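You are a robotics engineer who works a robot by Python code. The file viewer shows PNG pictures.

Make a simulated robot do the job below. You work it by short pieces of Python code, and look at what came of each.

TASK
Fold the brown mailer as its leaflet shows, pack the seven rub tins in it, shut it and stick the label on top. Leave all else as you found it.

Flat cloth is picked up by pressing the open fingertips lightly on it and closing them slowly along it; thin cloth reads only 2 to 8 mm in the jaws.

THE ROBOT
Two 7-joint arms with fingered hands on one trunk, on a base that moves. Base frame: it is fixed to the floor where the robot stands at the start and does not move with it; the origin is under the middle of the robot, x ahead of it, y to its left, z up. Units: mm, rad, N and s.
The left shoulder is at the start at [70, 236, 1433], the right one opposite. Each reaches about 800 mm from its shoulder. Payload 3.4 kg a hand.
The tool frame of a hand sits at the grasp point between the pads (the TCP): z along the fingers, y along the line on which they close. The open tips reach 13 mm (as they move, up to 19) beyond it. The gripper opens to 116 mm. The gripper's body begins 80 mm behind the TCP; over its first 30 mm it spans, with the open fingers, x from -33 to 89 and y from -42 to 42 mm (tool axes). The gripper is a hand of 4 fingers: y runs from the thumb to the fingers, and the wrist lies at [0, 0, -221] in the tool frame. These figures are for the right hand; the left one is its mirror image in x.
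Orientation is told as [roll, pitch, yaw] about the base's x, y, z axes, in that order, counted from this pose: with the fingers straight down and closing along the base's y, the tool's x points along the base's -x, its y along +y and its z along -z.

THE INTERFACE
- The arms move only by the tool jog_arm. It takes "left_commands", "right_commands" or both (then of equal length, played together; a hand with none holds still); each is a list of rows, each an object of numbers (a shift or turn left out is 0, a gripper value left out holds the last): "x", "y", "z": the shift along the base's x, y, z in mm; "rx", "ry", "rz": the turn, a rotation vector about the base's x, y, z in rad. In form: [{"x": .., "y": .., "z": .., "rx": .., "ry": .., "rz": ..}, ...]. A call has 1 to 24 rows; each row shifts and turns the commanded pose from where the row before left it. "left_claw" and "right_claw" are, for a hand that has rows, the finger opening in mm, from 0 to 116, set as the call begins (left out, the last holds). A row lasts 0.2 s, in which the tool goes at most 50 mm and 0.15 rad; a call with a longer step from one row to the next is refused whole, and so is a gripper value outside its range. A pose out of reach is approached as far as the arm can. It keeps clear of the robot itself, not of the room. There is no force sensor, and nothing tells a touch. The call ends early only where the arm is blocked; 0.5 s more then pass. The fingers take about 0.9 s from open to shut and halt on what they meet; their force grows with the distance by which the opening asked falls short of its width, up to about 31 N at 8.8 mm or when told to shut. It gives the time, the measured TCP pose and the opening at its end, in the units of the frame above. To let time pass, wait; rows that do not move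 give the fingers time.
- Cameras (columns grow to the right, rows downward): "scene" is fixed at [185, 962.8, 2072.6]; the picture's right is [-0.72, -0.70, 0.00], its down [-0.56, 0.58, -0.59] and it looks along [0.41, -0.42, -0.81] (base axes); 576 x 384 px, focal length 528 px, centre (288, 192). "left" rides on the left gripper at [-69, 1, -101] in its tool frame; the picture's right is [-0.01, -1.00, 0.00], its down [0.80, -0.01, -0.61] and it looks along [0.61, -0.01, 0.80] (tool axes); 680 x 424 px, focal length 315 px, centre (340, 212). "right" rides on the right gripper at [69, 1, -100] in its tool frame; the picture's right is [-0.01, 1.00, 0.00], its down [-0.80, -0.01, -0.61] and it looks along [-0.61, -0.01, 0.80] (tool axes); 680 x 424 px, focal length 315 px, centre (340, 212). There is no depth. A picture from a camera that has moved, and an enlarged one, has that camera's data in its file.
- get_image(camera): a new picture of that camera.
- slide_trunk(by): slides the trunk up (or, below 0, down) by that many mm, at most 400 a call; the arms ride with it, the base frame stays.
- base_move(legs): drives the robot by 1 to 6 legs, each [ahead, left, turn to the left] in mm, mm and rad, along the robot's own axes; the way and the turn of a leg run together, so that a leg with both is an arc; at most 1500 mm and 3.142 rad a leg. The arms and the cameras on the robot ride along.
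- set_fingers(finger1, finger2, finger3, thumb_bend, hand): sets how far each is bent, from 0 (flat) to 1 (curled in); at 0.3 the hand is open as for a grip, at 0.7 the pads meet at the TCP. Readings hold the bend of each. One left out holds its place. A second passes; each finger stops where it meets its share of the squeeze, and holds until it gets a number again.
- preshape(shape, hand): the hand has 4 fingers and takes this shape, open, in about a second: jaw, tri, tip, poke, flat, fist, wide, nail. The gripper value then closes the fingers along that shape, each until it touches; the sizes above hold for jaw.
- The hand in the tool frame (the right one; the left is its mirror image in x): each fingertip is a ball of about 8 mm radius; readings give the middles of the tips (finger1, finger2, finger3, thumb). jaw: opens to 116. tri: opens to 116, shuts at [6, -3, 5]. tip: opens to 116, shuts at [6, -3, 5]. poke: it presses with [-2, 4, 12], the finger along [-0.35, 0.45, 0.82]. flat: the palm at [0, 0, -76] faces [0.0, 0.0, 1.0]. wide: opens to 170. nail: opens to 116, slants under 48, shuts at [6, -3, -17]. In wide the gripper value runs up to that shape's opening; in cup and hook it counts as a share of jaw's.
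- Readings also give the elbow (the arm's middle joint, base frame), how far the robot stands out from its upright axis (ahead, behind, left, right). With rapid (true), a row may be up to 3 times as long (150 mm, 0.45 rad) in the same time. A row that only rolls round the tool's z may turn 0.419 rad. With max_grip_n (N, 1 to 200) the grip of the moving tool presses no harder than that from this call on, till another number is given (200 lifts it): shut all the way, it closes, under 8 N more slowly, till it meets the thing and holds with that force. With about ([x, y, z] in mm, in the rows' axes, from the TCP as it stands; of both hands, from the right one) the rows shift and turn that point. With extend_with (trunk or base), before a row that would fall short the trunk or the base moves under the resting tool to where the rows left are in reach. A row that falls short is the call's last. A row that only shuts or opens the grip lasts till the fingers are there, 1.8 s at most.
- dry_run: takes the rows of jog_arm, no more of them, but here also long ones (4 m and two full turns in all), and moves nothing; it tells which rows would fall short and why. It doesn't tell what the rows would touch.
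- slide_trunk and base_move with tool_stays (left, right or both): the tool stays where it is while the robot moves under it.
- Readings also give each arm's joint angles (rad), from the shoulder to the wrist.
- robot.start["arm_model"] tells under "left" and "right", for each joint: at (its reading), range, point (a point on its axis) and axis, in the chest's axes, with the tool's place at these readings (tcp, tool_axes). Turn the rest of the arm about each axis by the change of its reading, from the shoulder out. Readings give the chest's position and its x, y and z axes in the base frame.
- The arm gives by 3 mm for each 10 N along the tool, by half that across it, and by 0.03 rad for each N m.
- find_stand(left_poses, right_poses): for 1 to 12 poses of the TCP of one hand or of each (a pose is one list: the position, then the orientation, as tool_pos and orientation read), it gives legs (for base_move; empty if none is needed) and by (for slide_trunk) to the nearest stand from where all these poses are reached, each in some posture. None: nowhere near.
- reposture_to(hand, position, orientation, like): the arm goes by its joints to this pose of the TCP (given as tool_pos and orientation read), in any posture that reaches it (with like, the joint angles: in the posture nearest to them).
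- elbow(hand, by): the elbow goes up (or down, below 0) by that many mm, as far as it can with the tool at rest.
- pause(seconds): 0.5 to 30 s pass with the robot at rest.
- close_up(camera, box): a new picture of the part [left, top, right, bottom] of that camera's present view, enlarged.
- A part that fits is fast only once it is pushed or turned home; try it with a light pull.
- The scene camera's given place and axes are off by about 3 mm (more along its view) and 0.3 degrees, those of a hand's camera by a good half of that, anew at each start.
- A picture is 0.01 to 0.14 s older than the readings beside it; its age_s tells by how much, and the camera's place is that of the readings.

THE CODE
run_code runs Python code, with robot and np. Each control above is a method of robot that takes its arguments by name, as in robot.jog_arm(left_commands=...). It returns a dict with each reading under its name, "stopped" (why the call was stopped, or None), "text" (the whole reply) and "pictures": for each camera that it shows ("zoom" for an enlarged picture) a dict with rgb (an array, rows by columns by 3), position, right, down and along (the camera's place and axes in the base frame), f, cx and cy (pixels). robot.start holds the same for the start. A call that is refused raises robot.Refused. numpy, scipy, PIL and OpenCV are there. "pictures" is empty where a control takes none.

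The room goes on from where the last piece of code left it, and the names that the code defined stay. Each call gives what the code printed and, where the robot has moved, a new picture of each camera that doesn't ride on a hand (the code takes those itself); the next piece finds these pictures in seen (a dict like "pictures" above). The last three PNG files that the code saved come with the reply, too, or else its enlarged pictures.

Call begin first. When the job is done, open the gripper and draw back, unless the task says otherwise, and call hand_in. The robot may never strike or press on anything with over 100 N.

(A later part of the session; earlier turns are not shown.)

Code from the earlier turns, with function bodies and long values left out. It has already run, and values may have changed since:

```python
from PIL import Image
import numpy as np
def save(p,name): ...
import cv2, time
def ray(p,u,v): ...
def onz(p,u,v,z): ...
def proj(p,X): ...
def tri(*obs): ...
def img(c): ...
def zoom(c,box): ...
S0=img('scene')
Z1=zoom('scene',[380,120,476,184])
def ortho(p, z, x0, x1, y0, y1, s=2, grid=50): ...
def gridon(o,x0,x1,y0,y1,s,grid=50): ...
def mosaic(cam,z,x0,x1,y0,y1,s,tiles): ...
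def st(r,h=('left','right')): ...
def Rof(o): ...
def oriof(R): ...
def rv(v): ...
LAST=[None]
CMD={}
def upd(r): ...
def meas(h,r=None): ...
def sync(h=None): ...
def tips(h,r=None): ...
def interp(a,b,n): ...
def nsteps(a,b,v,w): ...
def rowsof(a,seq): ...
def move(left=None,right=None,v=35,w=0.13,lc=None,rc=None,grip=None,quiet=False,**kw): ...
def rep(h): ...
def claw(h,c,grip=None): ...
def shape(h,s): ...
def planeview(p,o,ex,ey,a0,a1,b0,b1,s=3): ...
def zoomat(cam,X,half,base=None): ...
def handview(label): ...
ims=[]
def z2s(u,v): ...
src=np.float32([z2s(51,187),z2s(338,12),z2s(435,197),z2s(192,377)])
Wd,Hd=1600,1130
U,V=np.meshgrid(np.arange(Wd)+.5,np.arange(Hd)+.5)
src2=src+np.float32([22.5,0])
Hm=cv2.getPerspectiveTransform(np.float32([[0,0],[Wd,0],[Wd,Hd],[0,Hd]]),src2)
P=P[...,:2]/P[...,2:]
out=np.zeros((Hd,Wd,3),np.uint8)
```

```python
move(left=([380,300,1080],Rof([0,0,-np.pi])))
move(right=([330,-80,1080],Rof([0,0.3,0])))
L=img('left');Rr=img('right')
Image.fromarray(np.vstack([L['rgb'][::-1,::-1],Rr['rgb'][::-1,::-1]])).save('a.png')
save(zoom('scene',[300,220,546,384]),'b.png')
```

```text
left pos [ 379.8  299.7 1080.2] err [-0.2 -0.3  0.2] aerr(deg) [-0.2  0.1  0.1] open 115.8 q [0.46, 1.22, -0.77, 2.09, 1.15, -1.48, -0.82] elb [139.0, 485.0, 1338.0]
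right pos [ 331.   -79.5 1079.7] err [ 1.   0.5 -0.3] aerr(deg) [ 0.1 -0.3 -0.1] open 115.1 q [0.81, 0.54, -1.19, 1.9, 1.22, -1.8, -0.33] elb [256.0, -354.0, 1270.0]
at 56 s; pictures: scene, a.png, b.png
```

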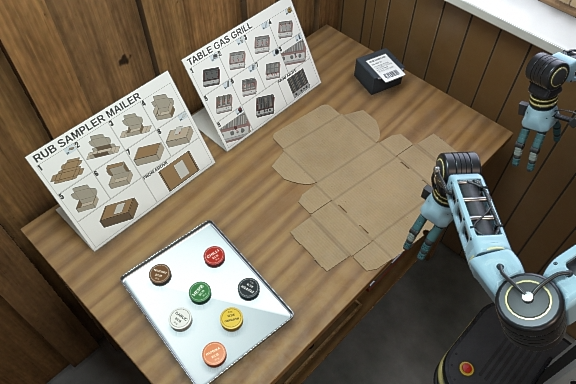

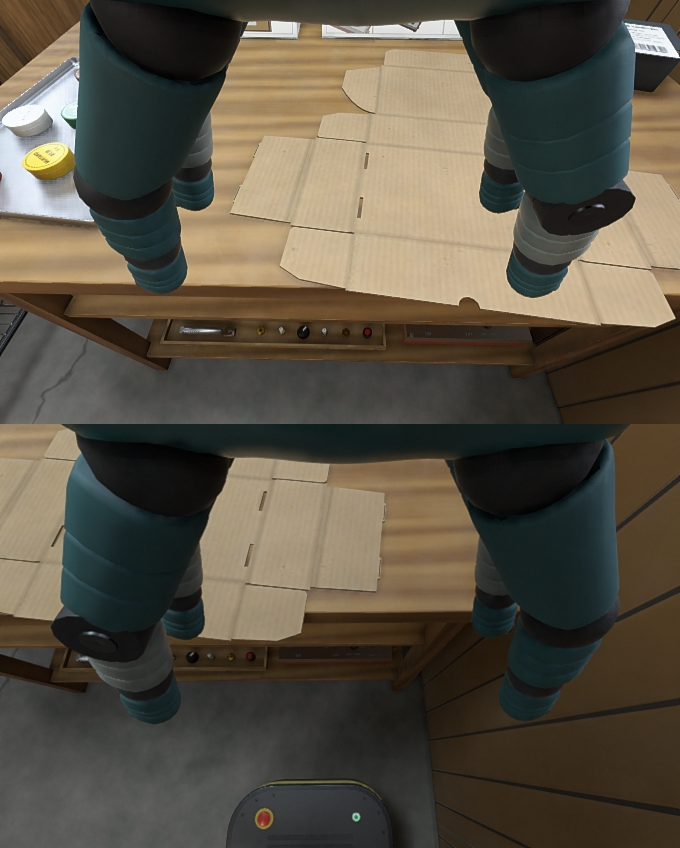

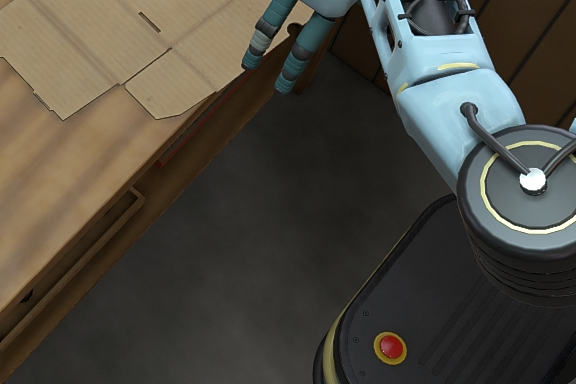

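```python
S1=seen['scene']
def fl(u,v): return (680-u,424-v)
print('base front',[onz(Rr,*fl(310,780-424),z) for z in (150,250,300)])
print('wall floor',onz(Rr,*fl(421,690-424),0),onz(Rr,*fl(436,840-424),0))
print('leg',onz(Rr,*fl(397,691-424),0),onz(L,*fl(516,378),0),onz(L,*fl(166,371),0))
print('table corner',onz(S1,513,133,858),onz(S1,327,24,858),onz(S1,21,231,858), onz(Rr,*fl(470,612-424),858))
print('shelf edge',[onz(Rr,*fl(300,686-424),z) for z in (100,200,300)])
print('sill',[onz(S1,500,33,z) for z in (1000,1100,1200)],[onz(S1,450,3,z) for z in (1000,1100,1200)])
print('wall floor scene',onz(S1,438,241,0))
```

```text
base front [array([218.7,  10.3, 150. ]), array([225.8,   1.7, 250. ]), array([229.3,  -2.6, 300. ])]
wall floor [ 515.1 -393.3    0. ] [  23.8 -391.7    0. ]
leg [ 512.5 -301.6    0. ] [ 516.3 -296.3    0. ] [522.7 886.6   0. ]
table corner [ 457.7 -322.5  858. ] [1234.9 -329.3  858. ] [1229.5  922.3  858. ] [ 447.2 -235.4  858. ]
shelf edge [array([516. ,  55.6, 100. ]), array([495.7,  43.3, 200. ]), array([475.3,  31. , 300. ])]
sill [array([ 680. , -531.5, 1000. ]), array([ 633.9, -392.2, 1100. ]), array([ 587.7, -252.9, 1200. ])] [array([ 887.7, -556.3, 1000. ]), array([ 822.2, -414.7, 1100. ]), array([ 756.7, -273. , 1200. ])]
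wall floor scene [ 554.2 -400.4    0. ]
at 56 s; pictures: none, as the robot has not moved
```

```python
print(LAST[0]['stands out'])
r=upd(robot.base_move(legs=[[0,190,0]]));print(r['stopped'],r['robot x, y, heading'],r['stands out'])
r=upd(robot.base_move(legs=[[150,0,0]]));print(r['stopped'],r['robot x, y, heading'],r['stands out'])
sync();rep('left');rep('right')
```

```text
[448.0, 263.0, 560.0, 420.0]
None [3.4, 191.7, 0.001] [448.0, 263.0, 559.0, 421.0]
None [148.3, 192.6, -0.003] [451.0, 263.0, 560.0, 420.0]
left pos [ 530.6  485.3 1080. ] err [0. 0. 0.] aerr(deg) [0. 0. 0.] open 115.8 q [0.46, 1.21, -0.78, 2.09, 1.15, -1.49, -0.82] elb [289.0, 672.0, 1337.0]
right pos [ 480.3  107.6 1079.1] err [0. 0. 0.] aerr(deg) [0. 0. 0.] open 115.1 q [0.81, 0.54, -1.19, 1.89, 1.23, -1.8, -0.33] elb [401.0, -168.0, 1269.0]
at 60 s; pictures: scene
```

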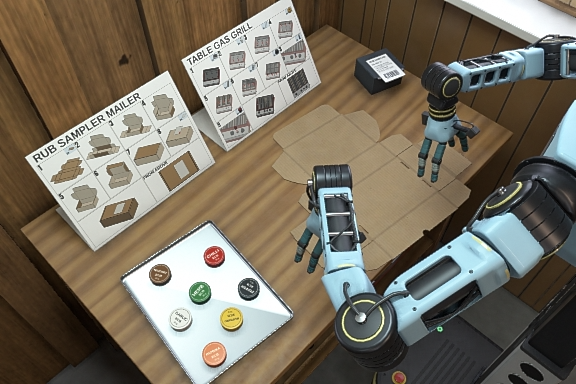

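```python
move(left=([520,330,1080],Rof([0,0,-np.pi])),right=([500,0,1080],Rof([0,0,0])))
def tiles(cam):
    return [zoom(cam,[l,t,l+272,t+170]) for l in (60,204,348) for t in (40,180,254)]
def mos(ps,z,x0,x1,y0,y1,s):
    out=None
    for p in ps:
        o=ortho(p,z,x0,x1,y0,y1,s)
        m=ortho(dict(p,rgb=np.full_like(p['rgb'],255)),z,x0,x1,y0,y1,s)[...,0]>254
        m=cv2.erode(m.astype(np.uint8),np.ones((5,5)))>0
        if out is None: out=o
        out[m]=o[m]
    return out
TL=tiles('left');TR=tiles('right')
a=gridon(mos(TL,860,400,800,150,470,2.5),400,800,150,470,2.5);b=gridon(mos(TR,860,400,800,-170,150,2.5),400,800,-170,150,2.5)
Image.fromarray(np.hstack([a,b])).save('a.png')
```

```text
left pos [ 517.9  329.9 1080.9] err [-2.1 -0.1  0.9] aerr(deg) [ 0.  -0.   0.1] open 115.8 q [0.6, 0.72, -0.97, 2.1, 0.91, -1.77, -0.48] elb [354.0, 587.0, 1260.0]
right pos [ 498.6    0.1 1080.6] err [-1.4  0.1  0.6] aerr(deg) [ 0.1 -0.2 -0.2] open 115.1 q [0.72, 0.99, -1.13, 2.22, 1.04, -1.58, -0.45] elb [338.0, -262.0, 1312.0]
at 62 s; pictures: scene, a.png
```

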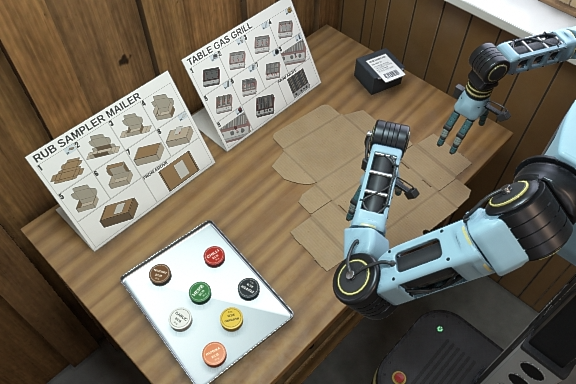

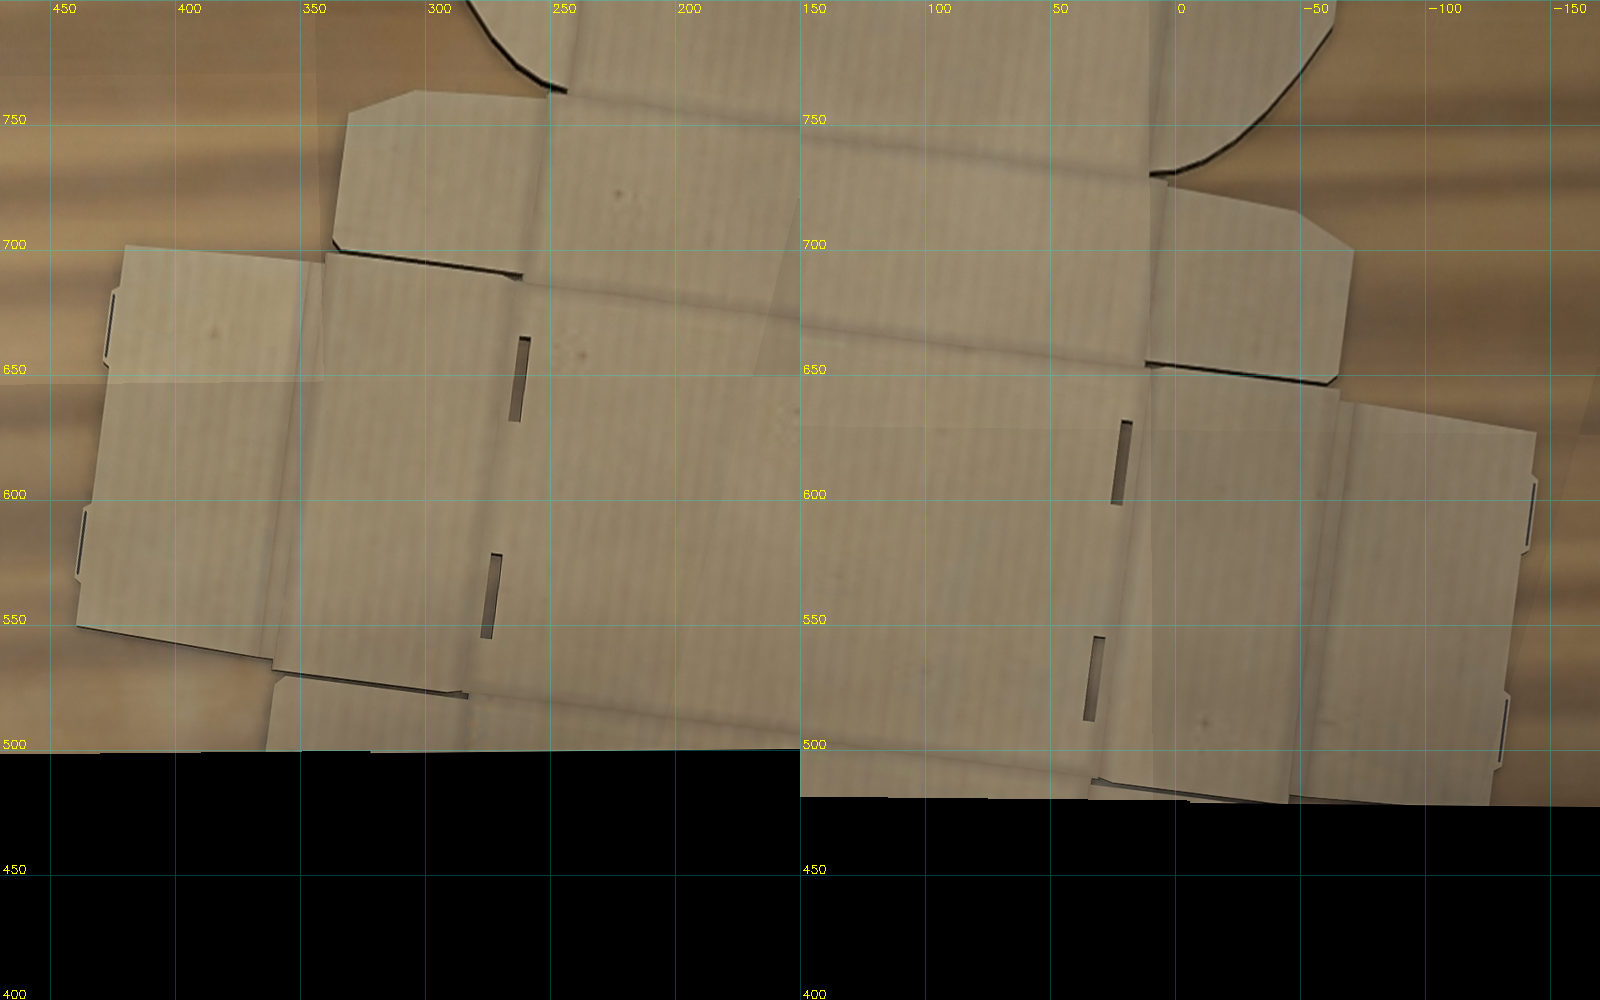

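```python
BOX=dict(c=np.array([588.2,147.3]),a=np.radians(-7.7))
ZT=857.5
def B(v,u,z=0.):
    a=BOX['a'];c=BOX['c']
    return np.array([c[0]+v*np.cos(a)-u*np.sin(a),c[1]+v*np.sin(a)+u*np.cos(a),ZT+z])
def Bi(X):
    a=BOX['a'];d=np.array(X[:2])-BOX['c']
    return np.array([d[0]*np.cos(a)+d[1]*np.sin(a),-d[0]*np.sin(a)+d[1]*np.cos(a),X[2]-ZT])
def RB(): return rv([0,0,BOX['a']])
def boxview(ps,z,v0,v1,u0,u1,s,grid=20):
    out=None
    for p in ps:
        args=(B(0,0,z),-RB()[:,1],-RB()[:,0],-u1,-u0,-v1,-v0,s)
        o=planeview(p,*args);m=planeview(dict(p,rgb=np.full_like(p['rgb'],255)),*args)[...,0]>254
        m=cv2.erode(m.astype(np.uint8),np.ones((5,5)))>0
        if out is None: out=o
        out[m]=o[m]
    return gridon(out,v0,v1,u0,u1,s,grid)
Image.fromarray(boxview(TL[::-1],2.5,-100,180,90,310,5)).save('a.png')
Image.fromarray(boxview(TR,2.5,-100,180,-310,-90,5)).save('b.png')
L=img('left');save(zoomat('left',B(44,288,2),30,L),'c.png')
```

```text
at 62 s; pictures: a.png, b.png, c.png
```

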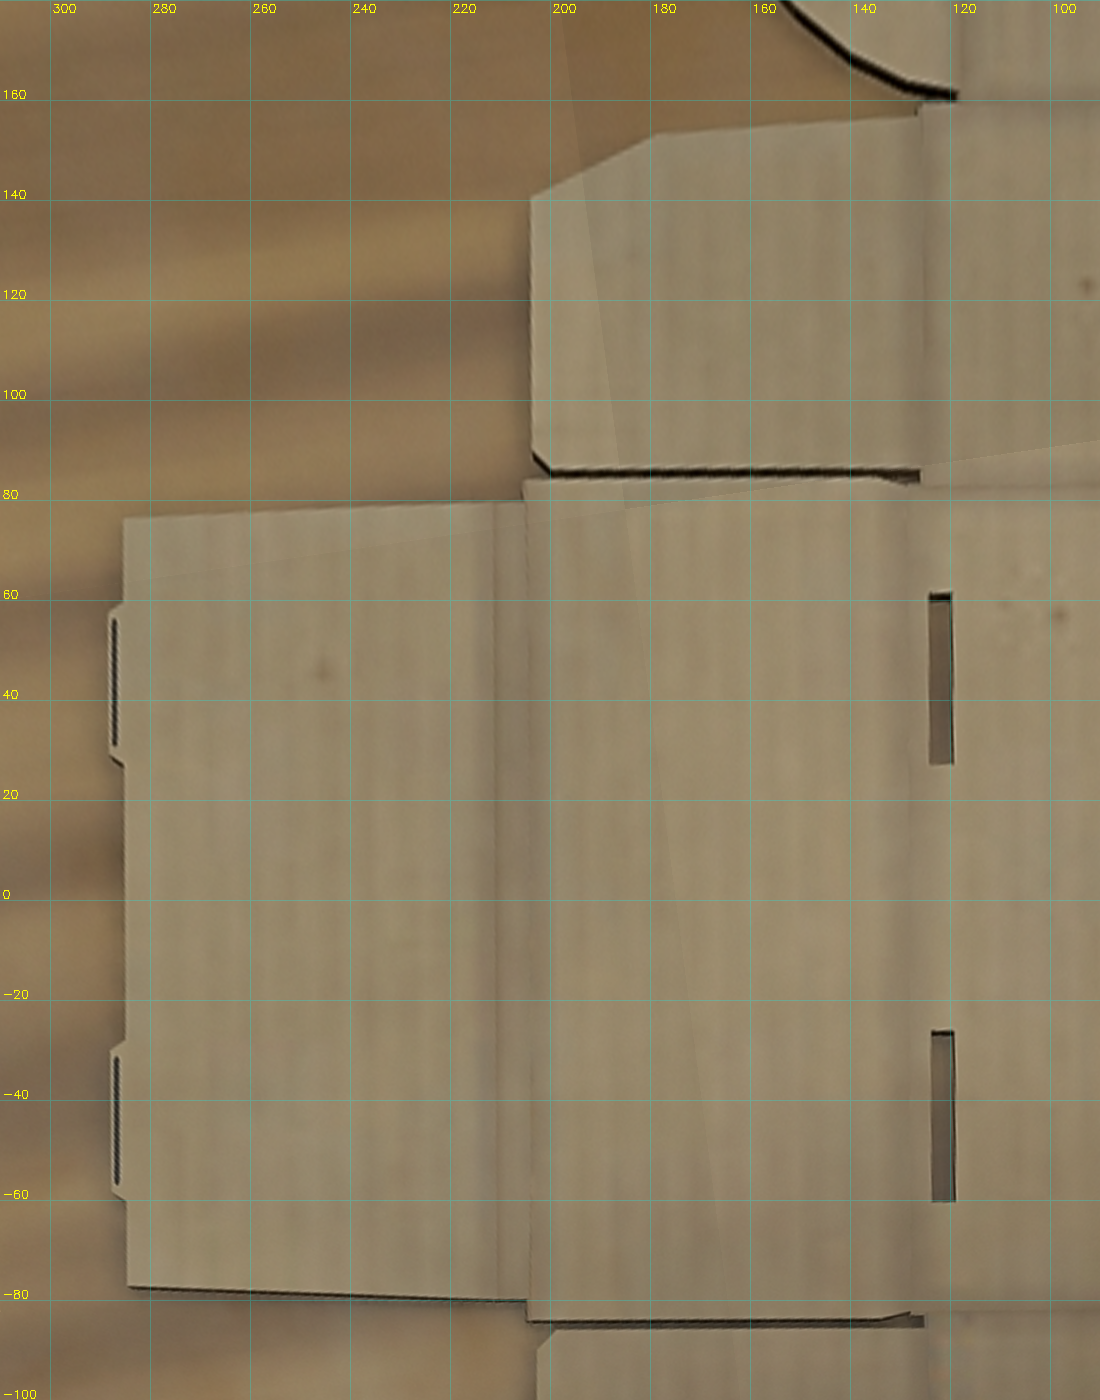

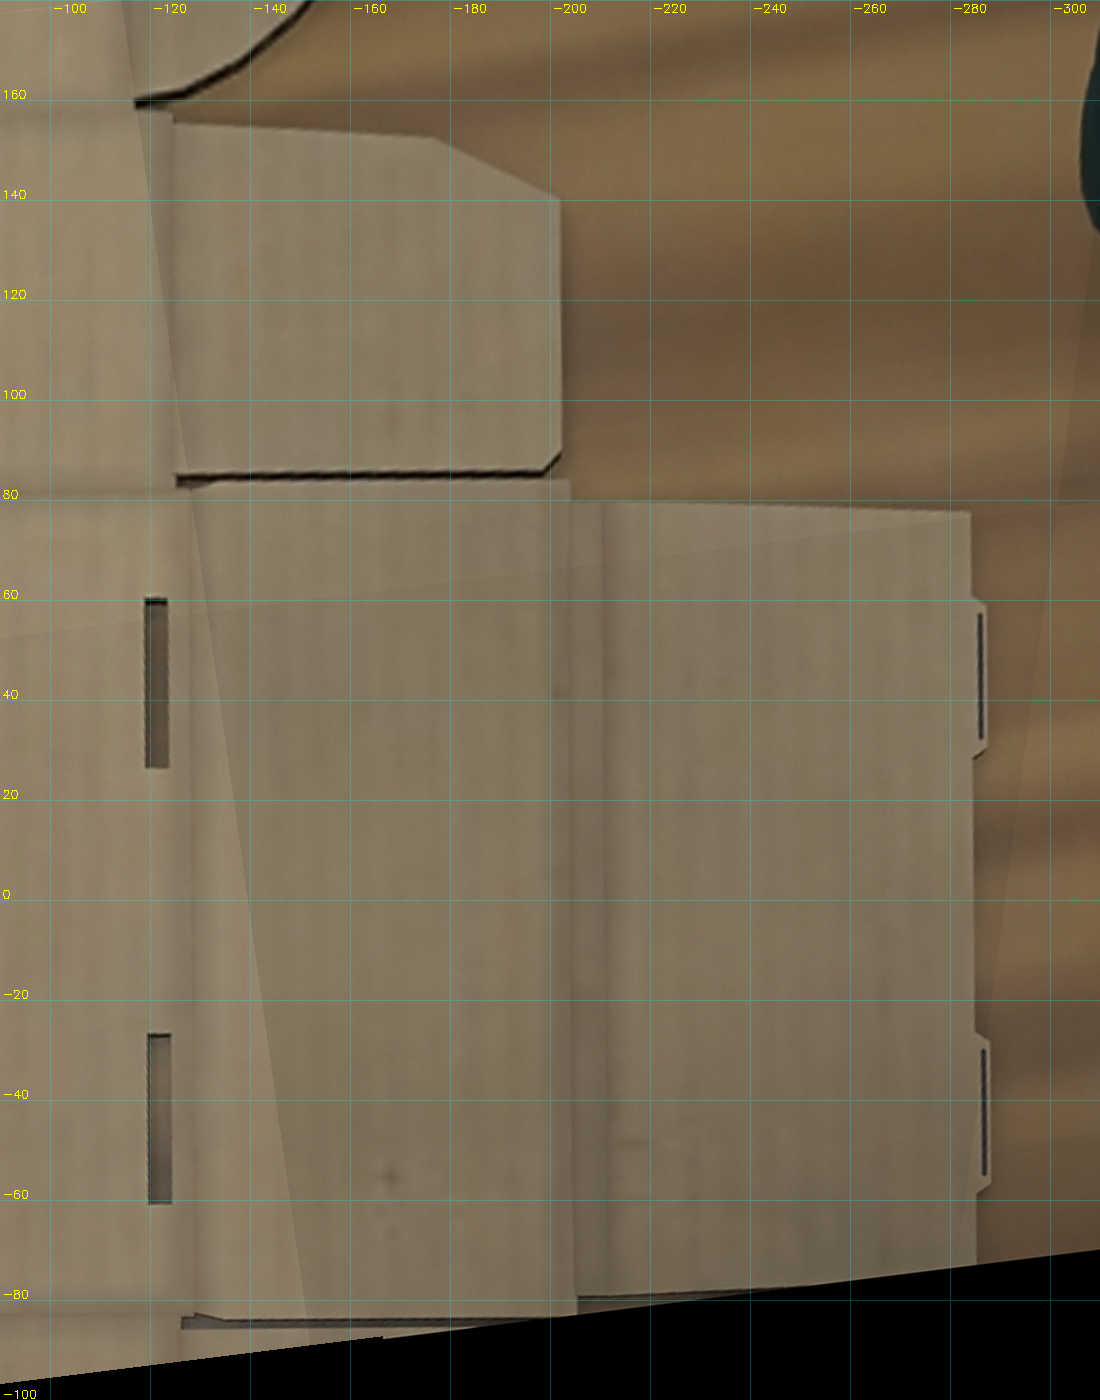

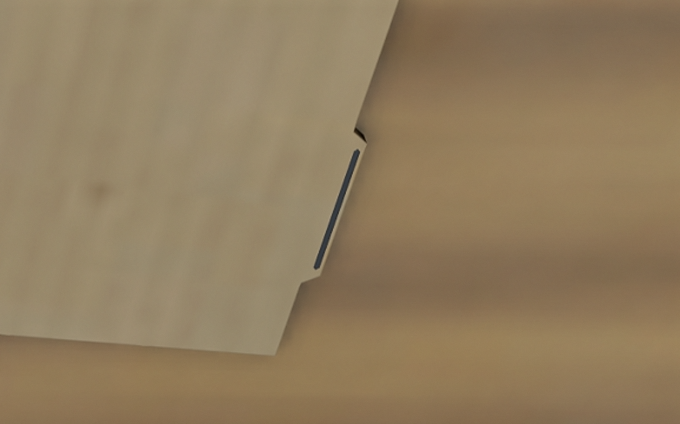

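```python
r=upd(robot.slide_trunk(by=-110));sync();print(r['chest position'])
RL=RB()@Rof([0,0,-np.pi]);RR=RB()@Rof([0,0,0])
move(left=(B(15,60,45),RL),lc=64)
for z in [25,21,19,17,15,13]:
    r=move(left=(B(15,60,z),RL),v=10,quiet=True)
    print(z,Bi(meas('left')[0]),np.round([Bi(t)[2] for t in tips('left')],1),r['left_opening'],r['left_bend'])
```

```text
[150.6, 189.1, 1323.0]
left pos [608.5 203.6 901.8] err [-2.6 -1.1 -0.7] aerr(deg) [-0.   0.3 -0.1] open 62.4 q [0.79, 0.18, -1.14, 1.34, 0.78, -1.59, -0.72] elb [422.0, 446.0, 1143.0]
25 [13.2 59.5 25.3] [19.9 20.6 19.9 21.2] 63.5 [0.48, 0.48, 0.48, 0.48]
21 [13.5 60.8 20.8] [15.3 16.  15.5 16.8] 63.5 [0.48, 0.48, 0.48, 0.48]
19 [12.7 61.6 18.9] [13.4 14.1 13.6 14.9] 63.5 [0.48, 0.48, 0.48, 0.48]
17 [12.7 61.3 18.6] [13.1 13.8 14.5 14.6] 63.5 [0.48, 0.48, 0.48, 0.48]
15 [13.3 60.9 18.4] [14.3 14.2 14.5 14.4] 63.2 [0.48, 0.48, 0.48, 0.48]
13 [13.3 60.6 18.4] [13.7 14.2 14.5 13.1] 63.4 [0.48, 0.48, 0.48, 0.48]
at 70 s; pictures: scene
```

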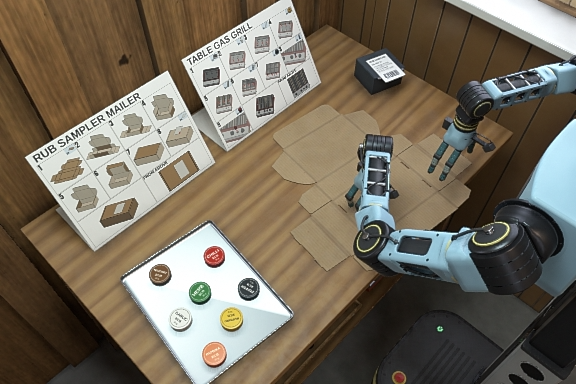

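```python
ZT=860.
move(left=(B(15,60,12),RL),quiet=True)
def pose(X,R,t=(0,0,0)): return (np.array(X)-R@np.array(t,float),R)
def dry(**kw):
    a={}
    for h,L in kw.items():
        if isinstance(L,tuple):L=[L]
        a[h+'_commands']=rowsof(CMD[h],L)
    print(robot.dry_run(**a)['text'][:700])
def pitchR(h,phi,yaw=0,roll=0):
    # phi: fingers lean forward from straight down (deg); yaw about z (deg); roll: fingers lean to +u (deg)
    base=Rof([0,0,-np.pi]) if h=='left' else Rof([0,0,0])
    return RB()@rv([0,0,np.radians(yaw)])@rv([np.radians(roll),0,0])@rv([0,-np.radians(phi),0])@base
def frontpt(th,r,off,u):
    t=np.radians(th);return B(-82.5-r*np.cos(t)-off*np.sin(t),u,1+r*np.sin(t)-off*np.cos(t))
TR_=(-19,0,5);TL_=(19,0,5)
P0=pose(B(-190,-85,60),pitchR('right',40),TR_)
P1=pose(B(-185,-85,-18),pitchR('right',65),TR_)
P2=pose(frontpt(0,66,18,-85),pitchR('right',65),TR_)
print(P0[0],P1[0],P2[0],frontpt(0,66,18,-85))
dry(right=[P0,P1,P2])
```

```text
[370.9  90.9 911.6] [381.   89.5 826.9] [417.2  84.6 827.9] [429.7  83.  843. ]
every row is in reach
right fingertips at the last pose, as now bent (base frame): [[422.0, 152.0, 807.0], [437.0, 151.0, 842.0], [420.0, 19.0, 842.0], [403.0, 21.0, 808.0]]
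at 70 s; pictures: scene
```

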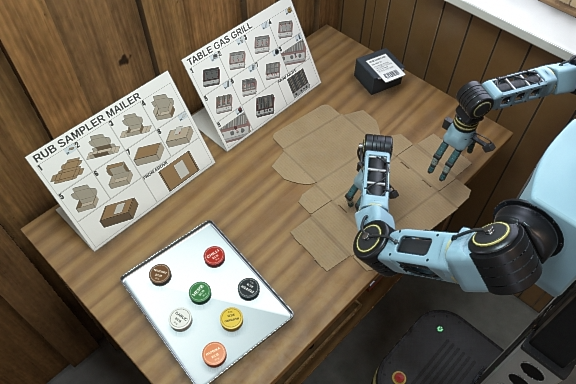

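```python
move(right=(B(-170,-110,150),pitchR('right',10)),rc=8)
move(right=[P0,P1,P2])
def fw(th,r=62,off=9,u=-85):
    phi=np.interp(th,[0,45,90,135],[65,50,25,15])
    return pose(frontpt(th,r,off,u),pitchR('right',phi),TR_)
move(right=[fw(0,66,13)]+[fw(t,64) for t in (10,20,30,45)],v=10)
rep('left')
def sv(X=None,half=70,name='a.png'):
    z=zoomat('scene',B(0,0,40) if X is None else X,half)
    if name: save(z,name)
    return z
def look(name='a.png',cams=('left','right'),X=None,half=70):
    ims=[];out={}
    for c in cams:
        p=img(c);out[c]=p;ims.append(p['rgb'][::-1,::-1])
    z=sv(X,half,None);out['z']=z
    zz=cv2.resize(z['rgb'],(1360,907),interpolation=cv2.INTER_CUBIC) if False else z['rgb']
    save(z,'s.png')
    Image.fromarray(np.hstack(ims)).save(name);return out
K=look()
```

```text
right pos [433.5  45.2 997.2] err [ 28.5 -15.9 -12.8] aerr(deg) [0.3 3.1 2.8] open 7.5 q [0.67, 0.91, -1.21, 2.5, 0.82, -1.74, -0.07] elb [343.0, -245.0, 1182.0]
right pos [430.3  48.6 986.6] err [ 13.1 -36.  158.7] aerr(deg) [ 5.8 54.8  1.7] open 8.1 q [0.65, 0.89, -1.27, 2.51, 0.7, -1.74, -0.04] elb [340.0, -242.0, 1173.0]
right pos [ 441.6   47.8 1046.2] err [ 13.6 -35.4 157.7] aerr(deg) [ 6.4 54.6  2.2] open 8.1 q [0.86, 0.86, -1.1, 2.4, 1.28, -1.82, -0.08] elb [375.0, -238.0, 1204.0]
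left pos [609.9 206.  875.8] err [-1.2  1.3  3.8] aerr(deg) [-0.3 -0.  -0.2] open 64.1 q [0.77, 0.16, -1.16, 1.26, 0.76, -1.51, -0.76] elb [416.0, 443.0, 1136.0]
at 75 s; pictures: scene, s.png, a.png
```

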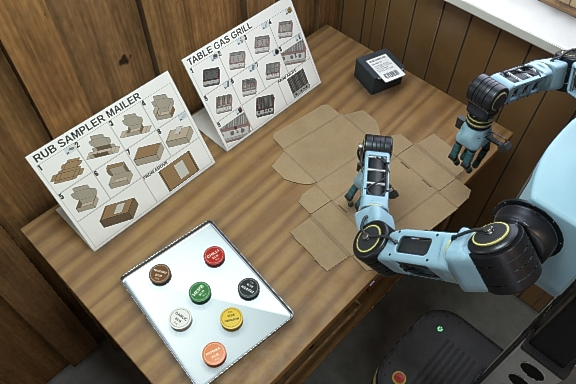

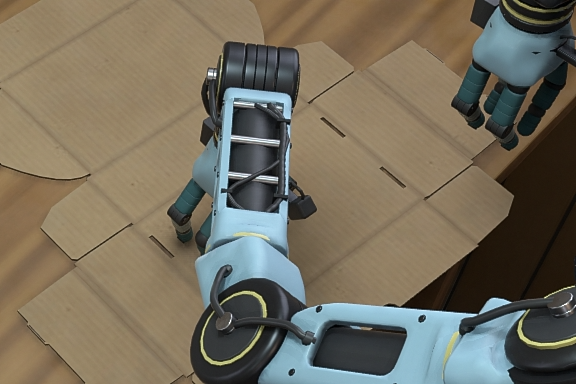

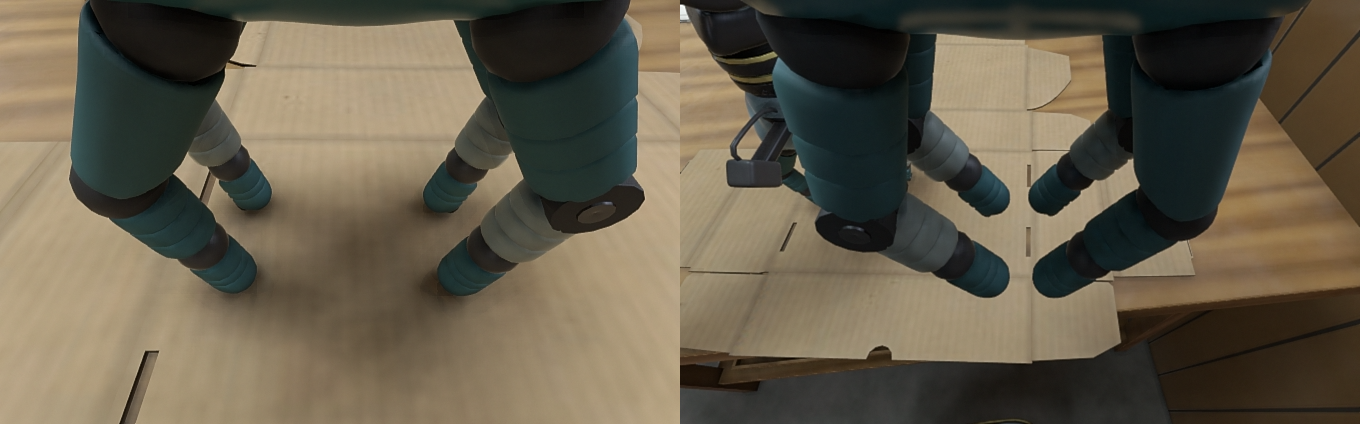

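```python
print(LAST[0]['text'][:300])
sync('right')
class Short(Exception): pass
def plan(left=None,right=None,v=35,w=0.13):
    W={}
    for h,t in (('left',left),('right',right)):
        if t is None: continue
        if isinstance(t,tuple): t=[t]
        cur=CMD[h];L=[]
        for p,R in t:
            cur=(cur[0] if p is None else np.array(p,float),cur[1] if R is None else np.array(R));L.append(cur)
        W[h]=L
    N=max(len(x) for x in W.values())
    for h in W: W[h]=W[h]+[W[h][-1]]*(N-len(W[h]))
    seq={h:[] for h in W};cur={h:CMD[h] for h in W}
    for i in range(N):
        n=max(nsteps(cur[h],W[h][i],v,w) for h in W)
        for h in W: seq[h]+=interp(cur[h],W[h][i],n);cur[h]=W[h][i]
    return seq
def move(left=None,right=None,v=35,w=0.13,lc=None,rc=None,grip=None,quiet=False,tol=12,check=True,**kw):
    seq=plan(left,right,v,w);W=list(seq);M=len(seq[W[0]])
    for s in range(0,M,24):
        a={}
        for h in W: a[h+'_commands']=rowsof(CMD[h],seq[h][s:s+24])
        if check:
            t=robot.dry_run(**a)['text']
            if 'every row is in reach' not in t:
                print('DRY:',t[:900]);raise Short()
        a.update(kw)
        if s==0:
            if lc is not None:a['left_claw']=lc
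            if rc is not None:a['right_claw']=rc
            if grip is not None:a['max_grip_n']=grip
        r=upd(robot.jog_arm(**a))
        for h in W: CMD[h]=seq[h][min(s+24,M)-1]
        pre=r['text'].split('t: ')[0]
        bad=r.get('stopped') or not r['text'].startswith('t: ') or any(np.linalg.norm(meas(h)[0]-CMD[h][0])>tol for h in W)
        if bad:
            print('STOPPED:',r['stopped'],'|',r['text'][:400].split('left_tool')[0],'|',r['text'][-300:])
            for h in W: rep(h)
            for h in W: sync(h)
            raise Short()
    if not quiet:
        for h in W: rep(h)
    return r
move(right=(B(-150,-110,80),pitchR('right',0)))
dry(right=[P0,P1,P2])
```

```text
t: 75.5
left_tool_pos: [609.9, 206.0, 875.8]
left_orientation: [0.005, 0.001, 3.003]
left_opening: 64.1
left_shape: jaw
left_bend: [0.48, 0.47, 0.48, 0.48]
left_fingertips: [[-18.8, 41.5, 5.0], [19.7, 40.8, 5.5], [18.8, -40.5, 4.0], [-19.2, -39.9, 4.4]]
left_joint angles: [0.77, 0.162, -1.161, 1.258
right pos [424.7  59.6 940.8] err [-0.1  1.2  0.8] aerr(deg) [-0.2  0.1  0.3] open 8.1 q [0.69, 0.85, -1.35, 2.32, 0.84, -1.61, -0.05] elb [347.0, -240.0, 1170.0]
every row is in reach
right fingertips at the last pose, as now bent (base frame): [[414.0, 97.0, 810.0], [431.0, 95.0, 844.0], [427.0, 71.0, 844.0], [412.0, 73.0, 809.0]]
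at 77 s; pictures: scene
```

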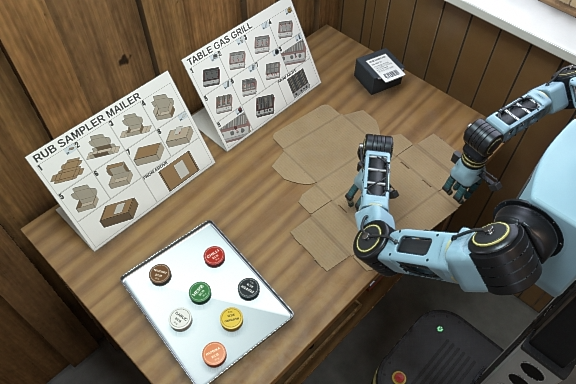

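```python
move(right=[P0,P1,P2])
K=look()
```

```text
right pos [418.  84. 829.] err [ 0.8 -0.6  1.1] aerr(deg) [-0.2  0.1  0.3] open 8.1 q [0.31, 0.46, -1.94, 1.67, -0.86, -1.72, 0.56] elb [284.0, -142.0, 1075.0]
at 80 s; pictures: scene, s.png, a.png
```

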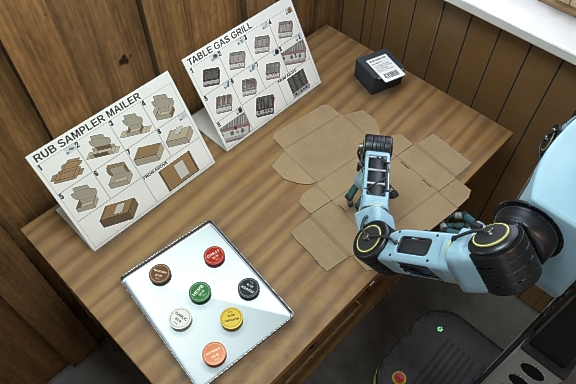

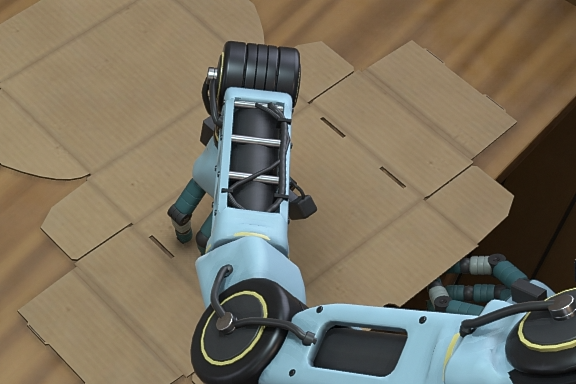

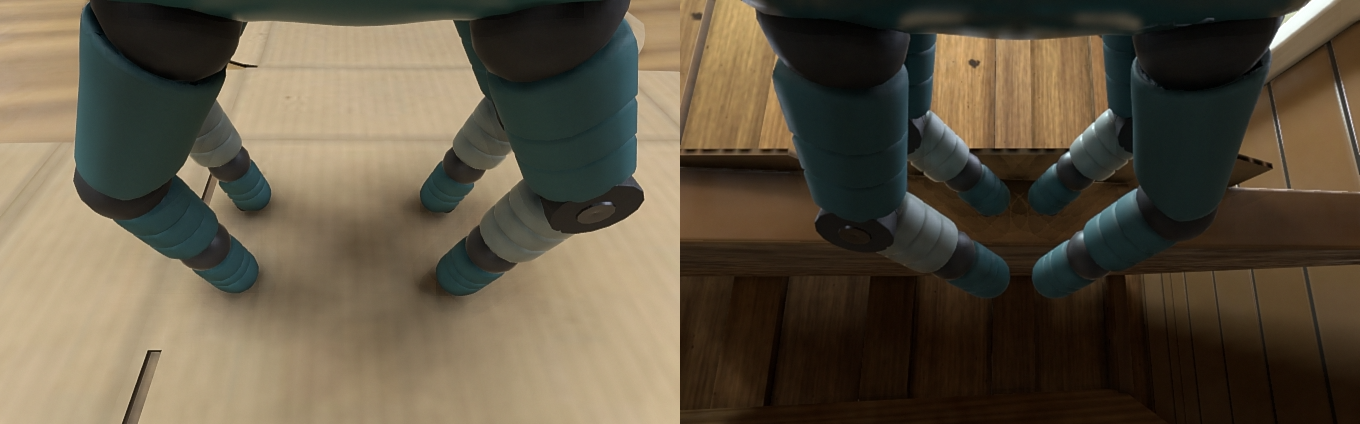

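```python
move(right=[fw(0,66,13)]+[fw(t,64) for t in (10,20,30,45,60,75,90)],v=10)
rep('left')
z1=sv(name=None)
move(right=[fw(t,64) for t in (75,60,45)],v=10)
z2=sv(name=None)
Image.fromarray(np.hstack([z1['rgb'],z2['rgb']])).save('b.png')
K=look()
```

```text
right pos [467.2  78.2 922.9] err [0.2 0.3 1.4] aerr(deg) [0.  0.2 0.3] open 8.2 q [0.56, 0.74, -1.48, 2.3, 0.19, -1.63, 0.04] elb [337.0, -211.0, 1136.0]
left pos [610.4 204.2 875.5] err [-0.7 -0.5  3.5] aerr(deg) [-0.3  0.1  0. ] open 64.1 q [0.77, 0.16, -1.16, 1.25, 0.76, -1.51, -0.76] elb [419.0, 440.0, 1136.0]
right pos [428.2  83.8 889. ] err [0.2 0.6 0.5] aerr(deg) [-0.  0.  0.] open 7.8 q [0.41, 0.63, -1.83, 2.13, -0.58, -1.71, 0.31] elb [307.0, -187.0, 1102.0]
at 85 s; pictures: scene, b.png, s.png, a.png
```

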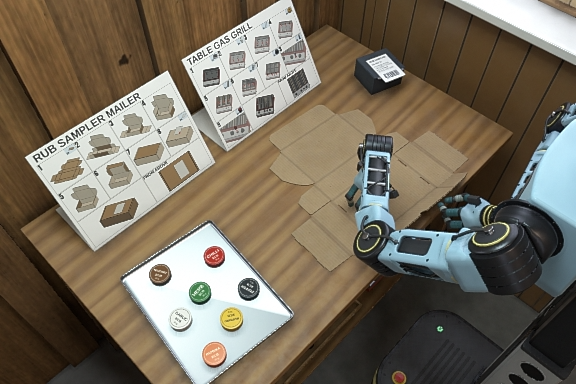

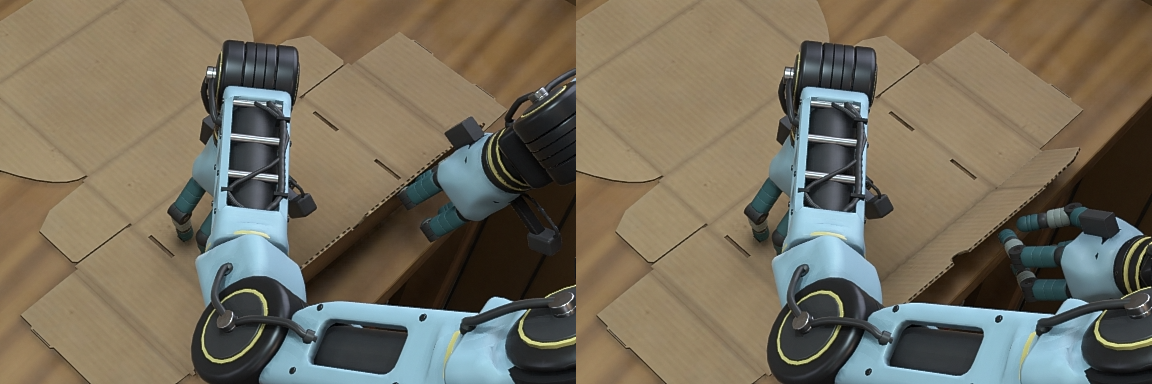

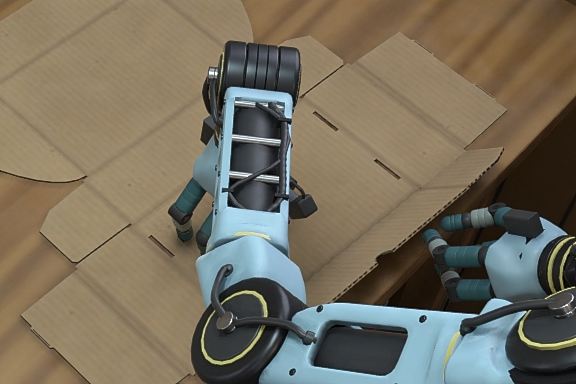

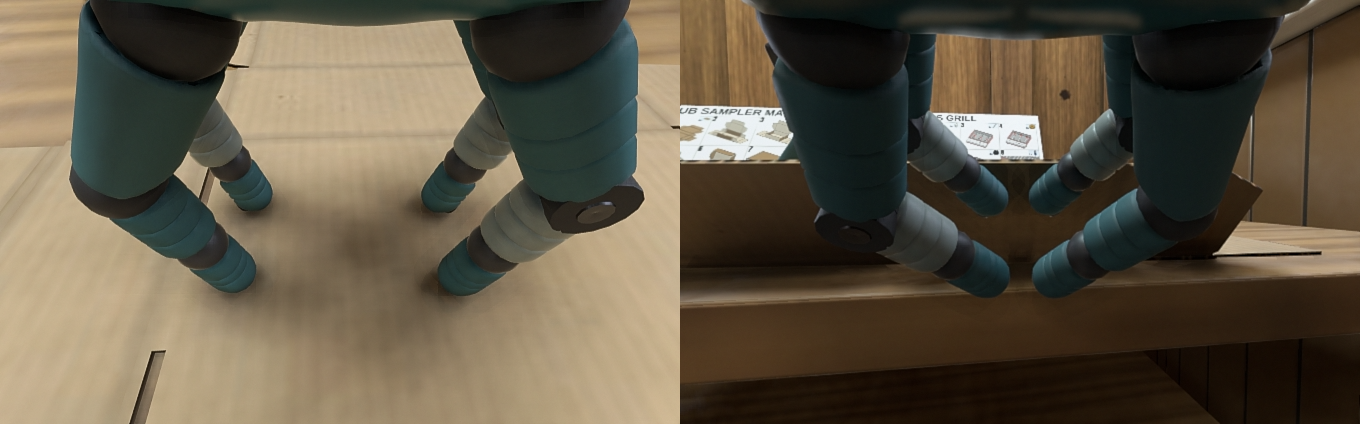

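```python
from scipy.optimize import least_squares
ANG=dict(F=0,K=0,FL=0,FR=0,KL=0,KR=0,L=0,R=0,L2=0,R2=0,L3=0,R3=0,lid=0,WL=0,WR=0,T=0)
def hinge(p,ax,deg):
    T=np.eye(4);R=rv(np.array(ax,float)*np.radians(deg));T[:3,:3]=R;T[:3,3]=np.array(p)-R@np.array(p,float);return T
def model(A=None,box=None):
    A=dict(ANG,**(A or {}));box=box or BOX
    T0=np.eye(4);T0[:3,:3]=rv([0,0,box['a']]);T0[:3,3]=[box['c'][0],box['c'][1],ZT+1]
    P={};T={}
    T['base']=T0;P['base']=[(-82.5,-128),(-82.5,128),(82.5,128),(82.5,-128)]
    for n,s in (('F',-1),('K',1)):
        T[n]=T0@hinge([s*82.5,0,0],[0,-s,0],A[n]);P[n]=[(s*82.5,-125.5),(s*158.5,-125.5),(s*158.5,125.5),(s*82.5,125.5)]
        for m,t in (('L',1),('R',-1)):
            T[n+m]=T[n]@hinge([0,t*125.5,0],[t,0,0],A[n+m])
            P[n+m]=[(s*a,t*b) for a,b in [(86,125.5),(86,199),(90,203),(140.5,203),(153,178),(156,125.5)]]
    for m,t in (('L',1),('R',-1)):
        T[m]=T0@hinge([0,t*128,0],[t,0,0],A[m]);P[m]=[(-84,t*128),(-84,t*204.5),(84,t*204.5),(84,t*128)]
        T[m+'2']=T[m]@hinge([0,t*204.5,0],[t,0,0],A[m+'2']);P[m+'2']=[(-80,t*204.5),(-80,t*211),(80,t*211),(80,t*204.5)]
        T[m+'3']=T[m+'2']@hinge([0,t*211,0],[t,0,0],A[m+'3'])
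        P[m+'3']=[(a,t*b) for a,b in [(-80,211),(-77,285),(-60,285),(-58,288),(-29,288),(-27,285),(27,285),(29,288),(58,288),(60,285),(77,285),(80,211)]]
        for k,s in (('a',-1),('b',1)):
            T['s'+m+k]=T0;P['s'+m+k]=[(s*26.6,t*119.3),(s*26.6,t*124),(s*60.6,t*124),(s*60.6,t*119.3)]
    T['lid']=T['K']@hinge([158.5,0,0],[0,-1,0],A['lid']);P['lid']=[(158.5,-118.5),(318,-118.5),(318,118.5),(158.5,118.5)]
    for m,t in (('L',1),('R',-1)):
        T['W'+m]=T['lid']@hinge([0,t*118.5,0],[t,0,0],A['W'+m])
        P['W'+m]=[(a,t*b) for a,b in [(160,118.5),(162,128),(168,141),(189,163),(227,185.5),(287.5,185.5),(311,118.5)]]
    T['T']=T['lid']@hinge([318,0,0],[0,-1,0],A['T']);P['T']=[(318,-115.5),(370,-115.5),(383,-110),(388,-97),(388,97),(383,110),(370,115.5),(318,115.5)]
    return {n:(np.array([[a,b,0,1] for a,b in P[n]])@T[n].T)[:,:3] for n in P},T
def mpt(n,v,u,off=0,A=None,box=None):
    return (model(A,box)[1][n]@np.array([v,u,off,1.]))[:3]
SOFF=np.array([-3.,-0.5,0])
def fixp(p):
    if abs(p['position'][2]-2072.6)<.2 and not p.get('fixed'): return dict(p,position=p['position']+SOFF,fixed=1)
    return p
def overlay(p,A=None,box=None,k=1,only=None,flip=False,col=(0,255,0),al=.55):
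    p=fixp(p);im=cv2.resize(p['rgb'],None,fx=k,fy=k,interpolation=cv2.INTER_CUBIC);ov=im.copy()
    for n,X in model(A,box)[0].items():
        if only and n not in only: continue
        for i in range(len(X)):
            a,b=X[i],X[(i+1)%len(X)];da,db=(a-p['position'])@p['along'],(b-p['position'])@p['along']
            if da<10 and db<10: continue
            if da<10:a=a+(b-a)*(10-da)/(db-da)
            if db<10:b=b+(a-b)*(10-db)/(da-db)
            q=(proj(p,np.array([a,b]))*k-.5)*16
            cv2.line(ov,tuple(int(x) for x in q[0]),tuple(int(x) for x in q[1]),col,1,cv2.LINE_AA,4)
    im=cv2.addWeighted(im,1-al,ov,al,0)
    return im[::-1,::-1] if flip else im
def fit(obs,free,apply=True):
    """obs: (pic,(u,v),panel,(v,u)) ; free: names of angles and/or 'x','y','a'"""
    def unpack(x):
        A={};b=dict(c=BOX['c'].copy(),a=BOX['a'])
        for n,val in zip(free,x):
            if n=='x':b['c'][0]=val
            elif n=='y':b['c'][1]=val
            elif n=='a':b['a']=np.radians(val)
            else:A[n]=val
        return A,b
    def f(x):
        A,b=unpack(x);T=model(A,b)[1];out=[]
        for p,uv,n,q in obs:
            p=fixp(p);X=(T[n]@np.array([q[0],q[1],0,1.]))[:3];d=(X-p['position'])@p['along']
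            out+=list((proj(p,X)-np.array(uv))*d/p['f'])
        return np.array(out)
    x0=[BOX['c'][0] if n=='x' else BOX['c'][1] if n=='y' else np.degrees(BOX['a']) if n=='a' else ANG[n] for n in free]
    s=least_squares(f,x0);A,b=unpack(s.x)
    print(dict(zip(free,np.round(s.x,1))),'res mm',np.round(s.fun,1))
    if apply: ANG.update(A);BOX.update(b)
def show(*ims,name='a.png',cols=2):
    ims=list(ims);H=max(i.shape[0] for i in ims);W=max(i.shape[1] for i in ims)
    ims=[np.pad(i,((0,H-i.shape[0]),(0,W-i.shape[1]),(0,0))) for i in ims]
    cols=min(cols,len(ims))
    while len(ims)%cols: ims.append(np.zeros_like(ims[0]))
    Image.fromarray(np.vstack([np.hstack(ims[i:i+cols]) for i in range(0,len(ims),cols)])).save(name)
show(overlay(Z1,k=2),name='b.png')
z=K['z']
fit([(z,(402,32),'R3',(77,-285)),(z,(507,112),'R3',(-77,-285)),(z,(21,317),'L3',(77,285)),(z,(161,245),'sLb',(43.6,121.6)),(z,(387,170),'sRa',(-43.6,-121.6)),(z,(325,121),'sRb',(43.6,-121.6)),(z,(384,257),'F',(-150,0))],['x','y','a','F'])
show(overlay(z,k=2))
```

```text
{'x': np.float64(594.0), 'y': np.float64(143.2), 'a': np.float64(-4.8), 'F': np.float64(48.2)} res mm [-3.4 -0.1  2.3 -1.1 -0.  -2.5  2.8  0.1 -0.   1.3 -0.5  1.9 -1.3  0.7]
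at 85 s; pictures: b.png, a.png
```

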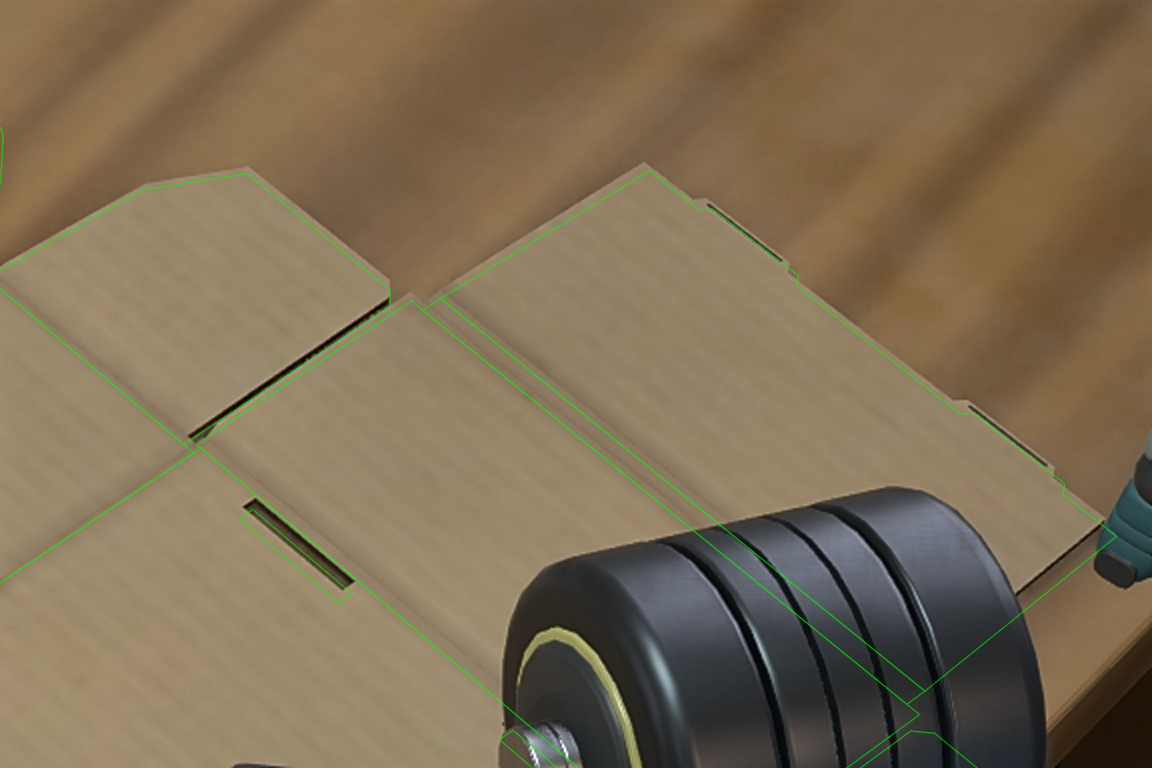

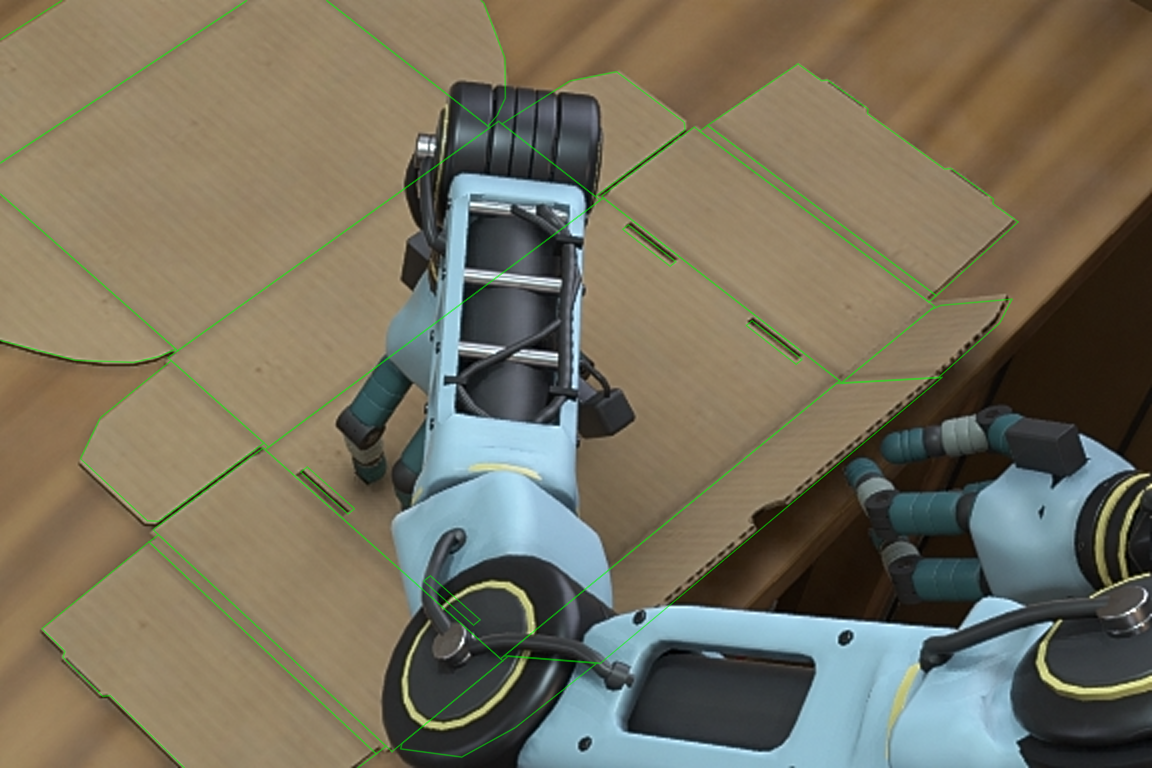

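```python
SOFF=np.array([-3.5,-0.0,-0.5])
p,R=CMD['left'];move(left=(p-[0,0,4],R))
move(right=[fw(45,64,u=-50)]+[fw(t,64,u=-50) for t in (60,75,90,105,120)],v=10)
rep('left')
z1=sv(name=None);k1=img('right')
move(right=[fw(t,64,u=-50) for t in (105,90,70)],v=10)
z2=sv(name=None);k2=img('right')
show(overlay(z1,dict(F=120)),overlay(z2,dict(F=90)),overlay(k1,dict(F=120),flip=True),overlay(k2,dict(F=90),flip=True))
show(overlay(z2,dict(F=90),k=2),name='b.png')
```

```text
left pos [610.  204.1 875.4] err [-1.1 -0.6  7.4] aerr(deg) [-0.  -0.2 -0. ] open 64.2 q [0.78, 0.15, -1.16, 1.25, 0.75, -1.52, -0.76] elb [418.0, 438.0, 1135.0]
right pos [509.7 100.6 920.8] err [-2.5  0.7  1.1] aerr(deg) [-0.1  0.2  0. ] open 8.3 q [0.64, 0.63, -1.35, 2.12, 0.44, -1.59, -0.12] elb [363.0, -188.0, 1135.0]
left pos [610.1 204.3 875.6] err [-1.  -0.4  7.6] aerr(deg) [ 0.1 -0.2 -0.1] open 65.0 q [0.78, 0.15, -1.16, 1.24, 0.75, -1.51, -0.76] elb [418.0, 439.0, 1135.0]
right pos [457.9 103.7 912.4] err [-1.2 -0.7  1.5] aerr(deg) [-0.4  0.2 -0.1] open 7.4 q [0.51, 0.63, -1.62, 2.23, -0.15, -1.66, 0.1] elb [332.0, -188.0, 1115.0]
at 91 s; pictures: scene, a.png, b.png
```

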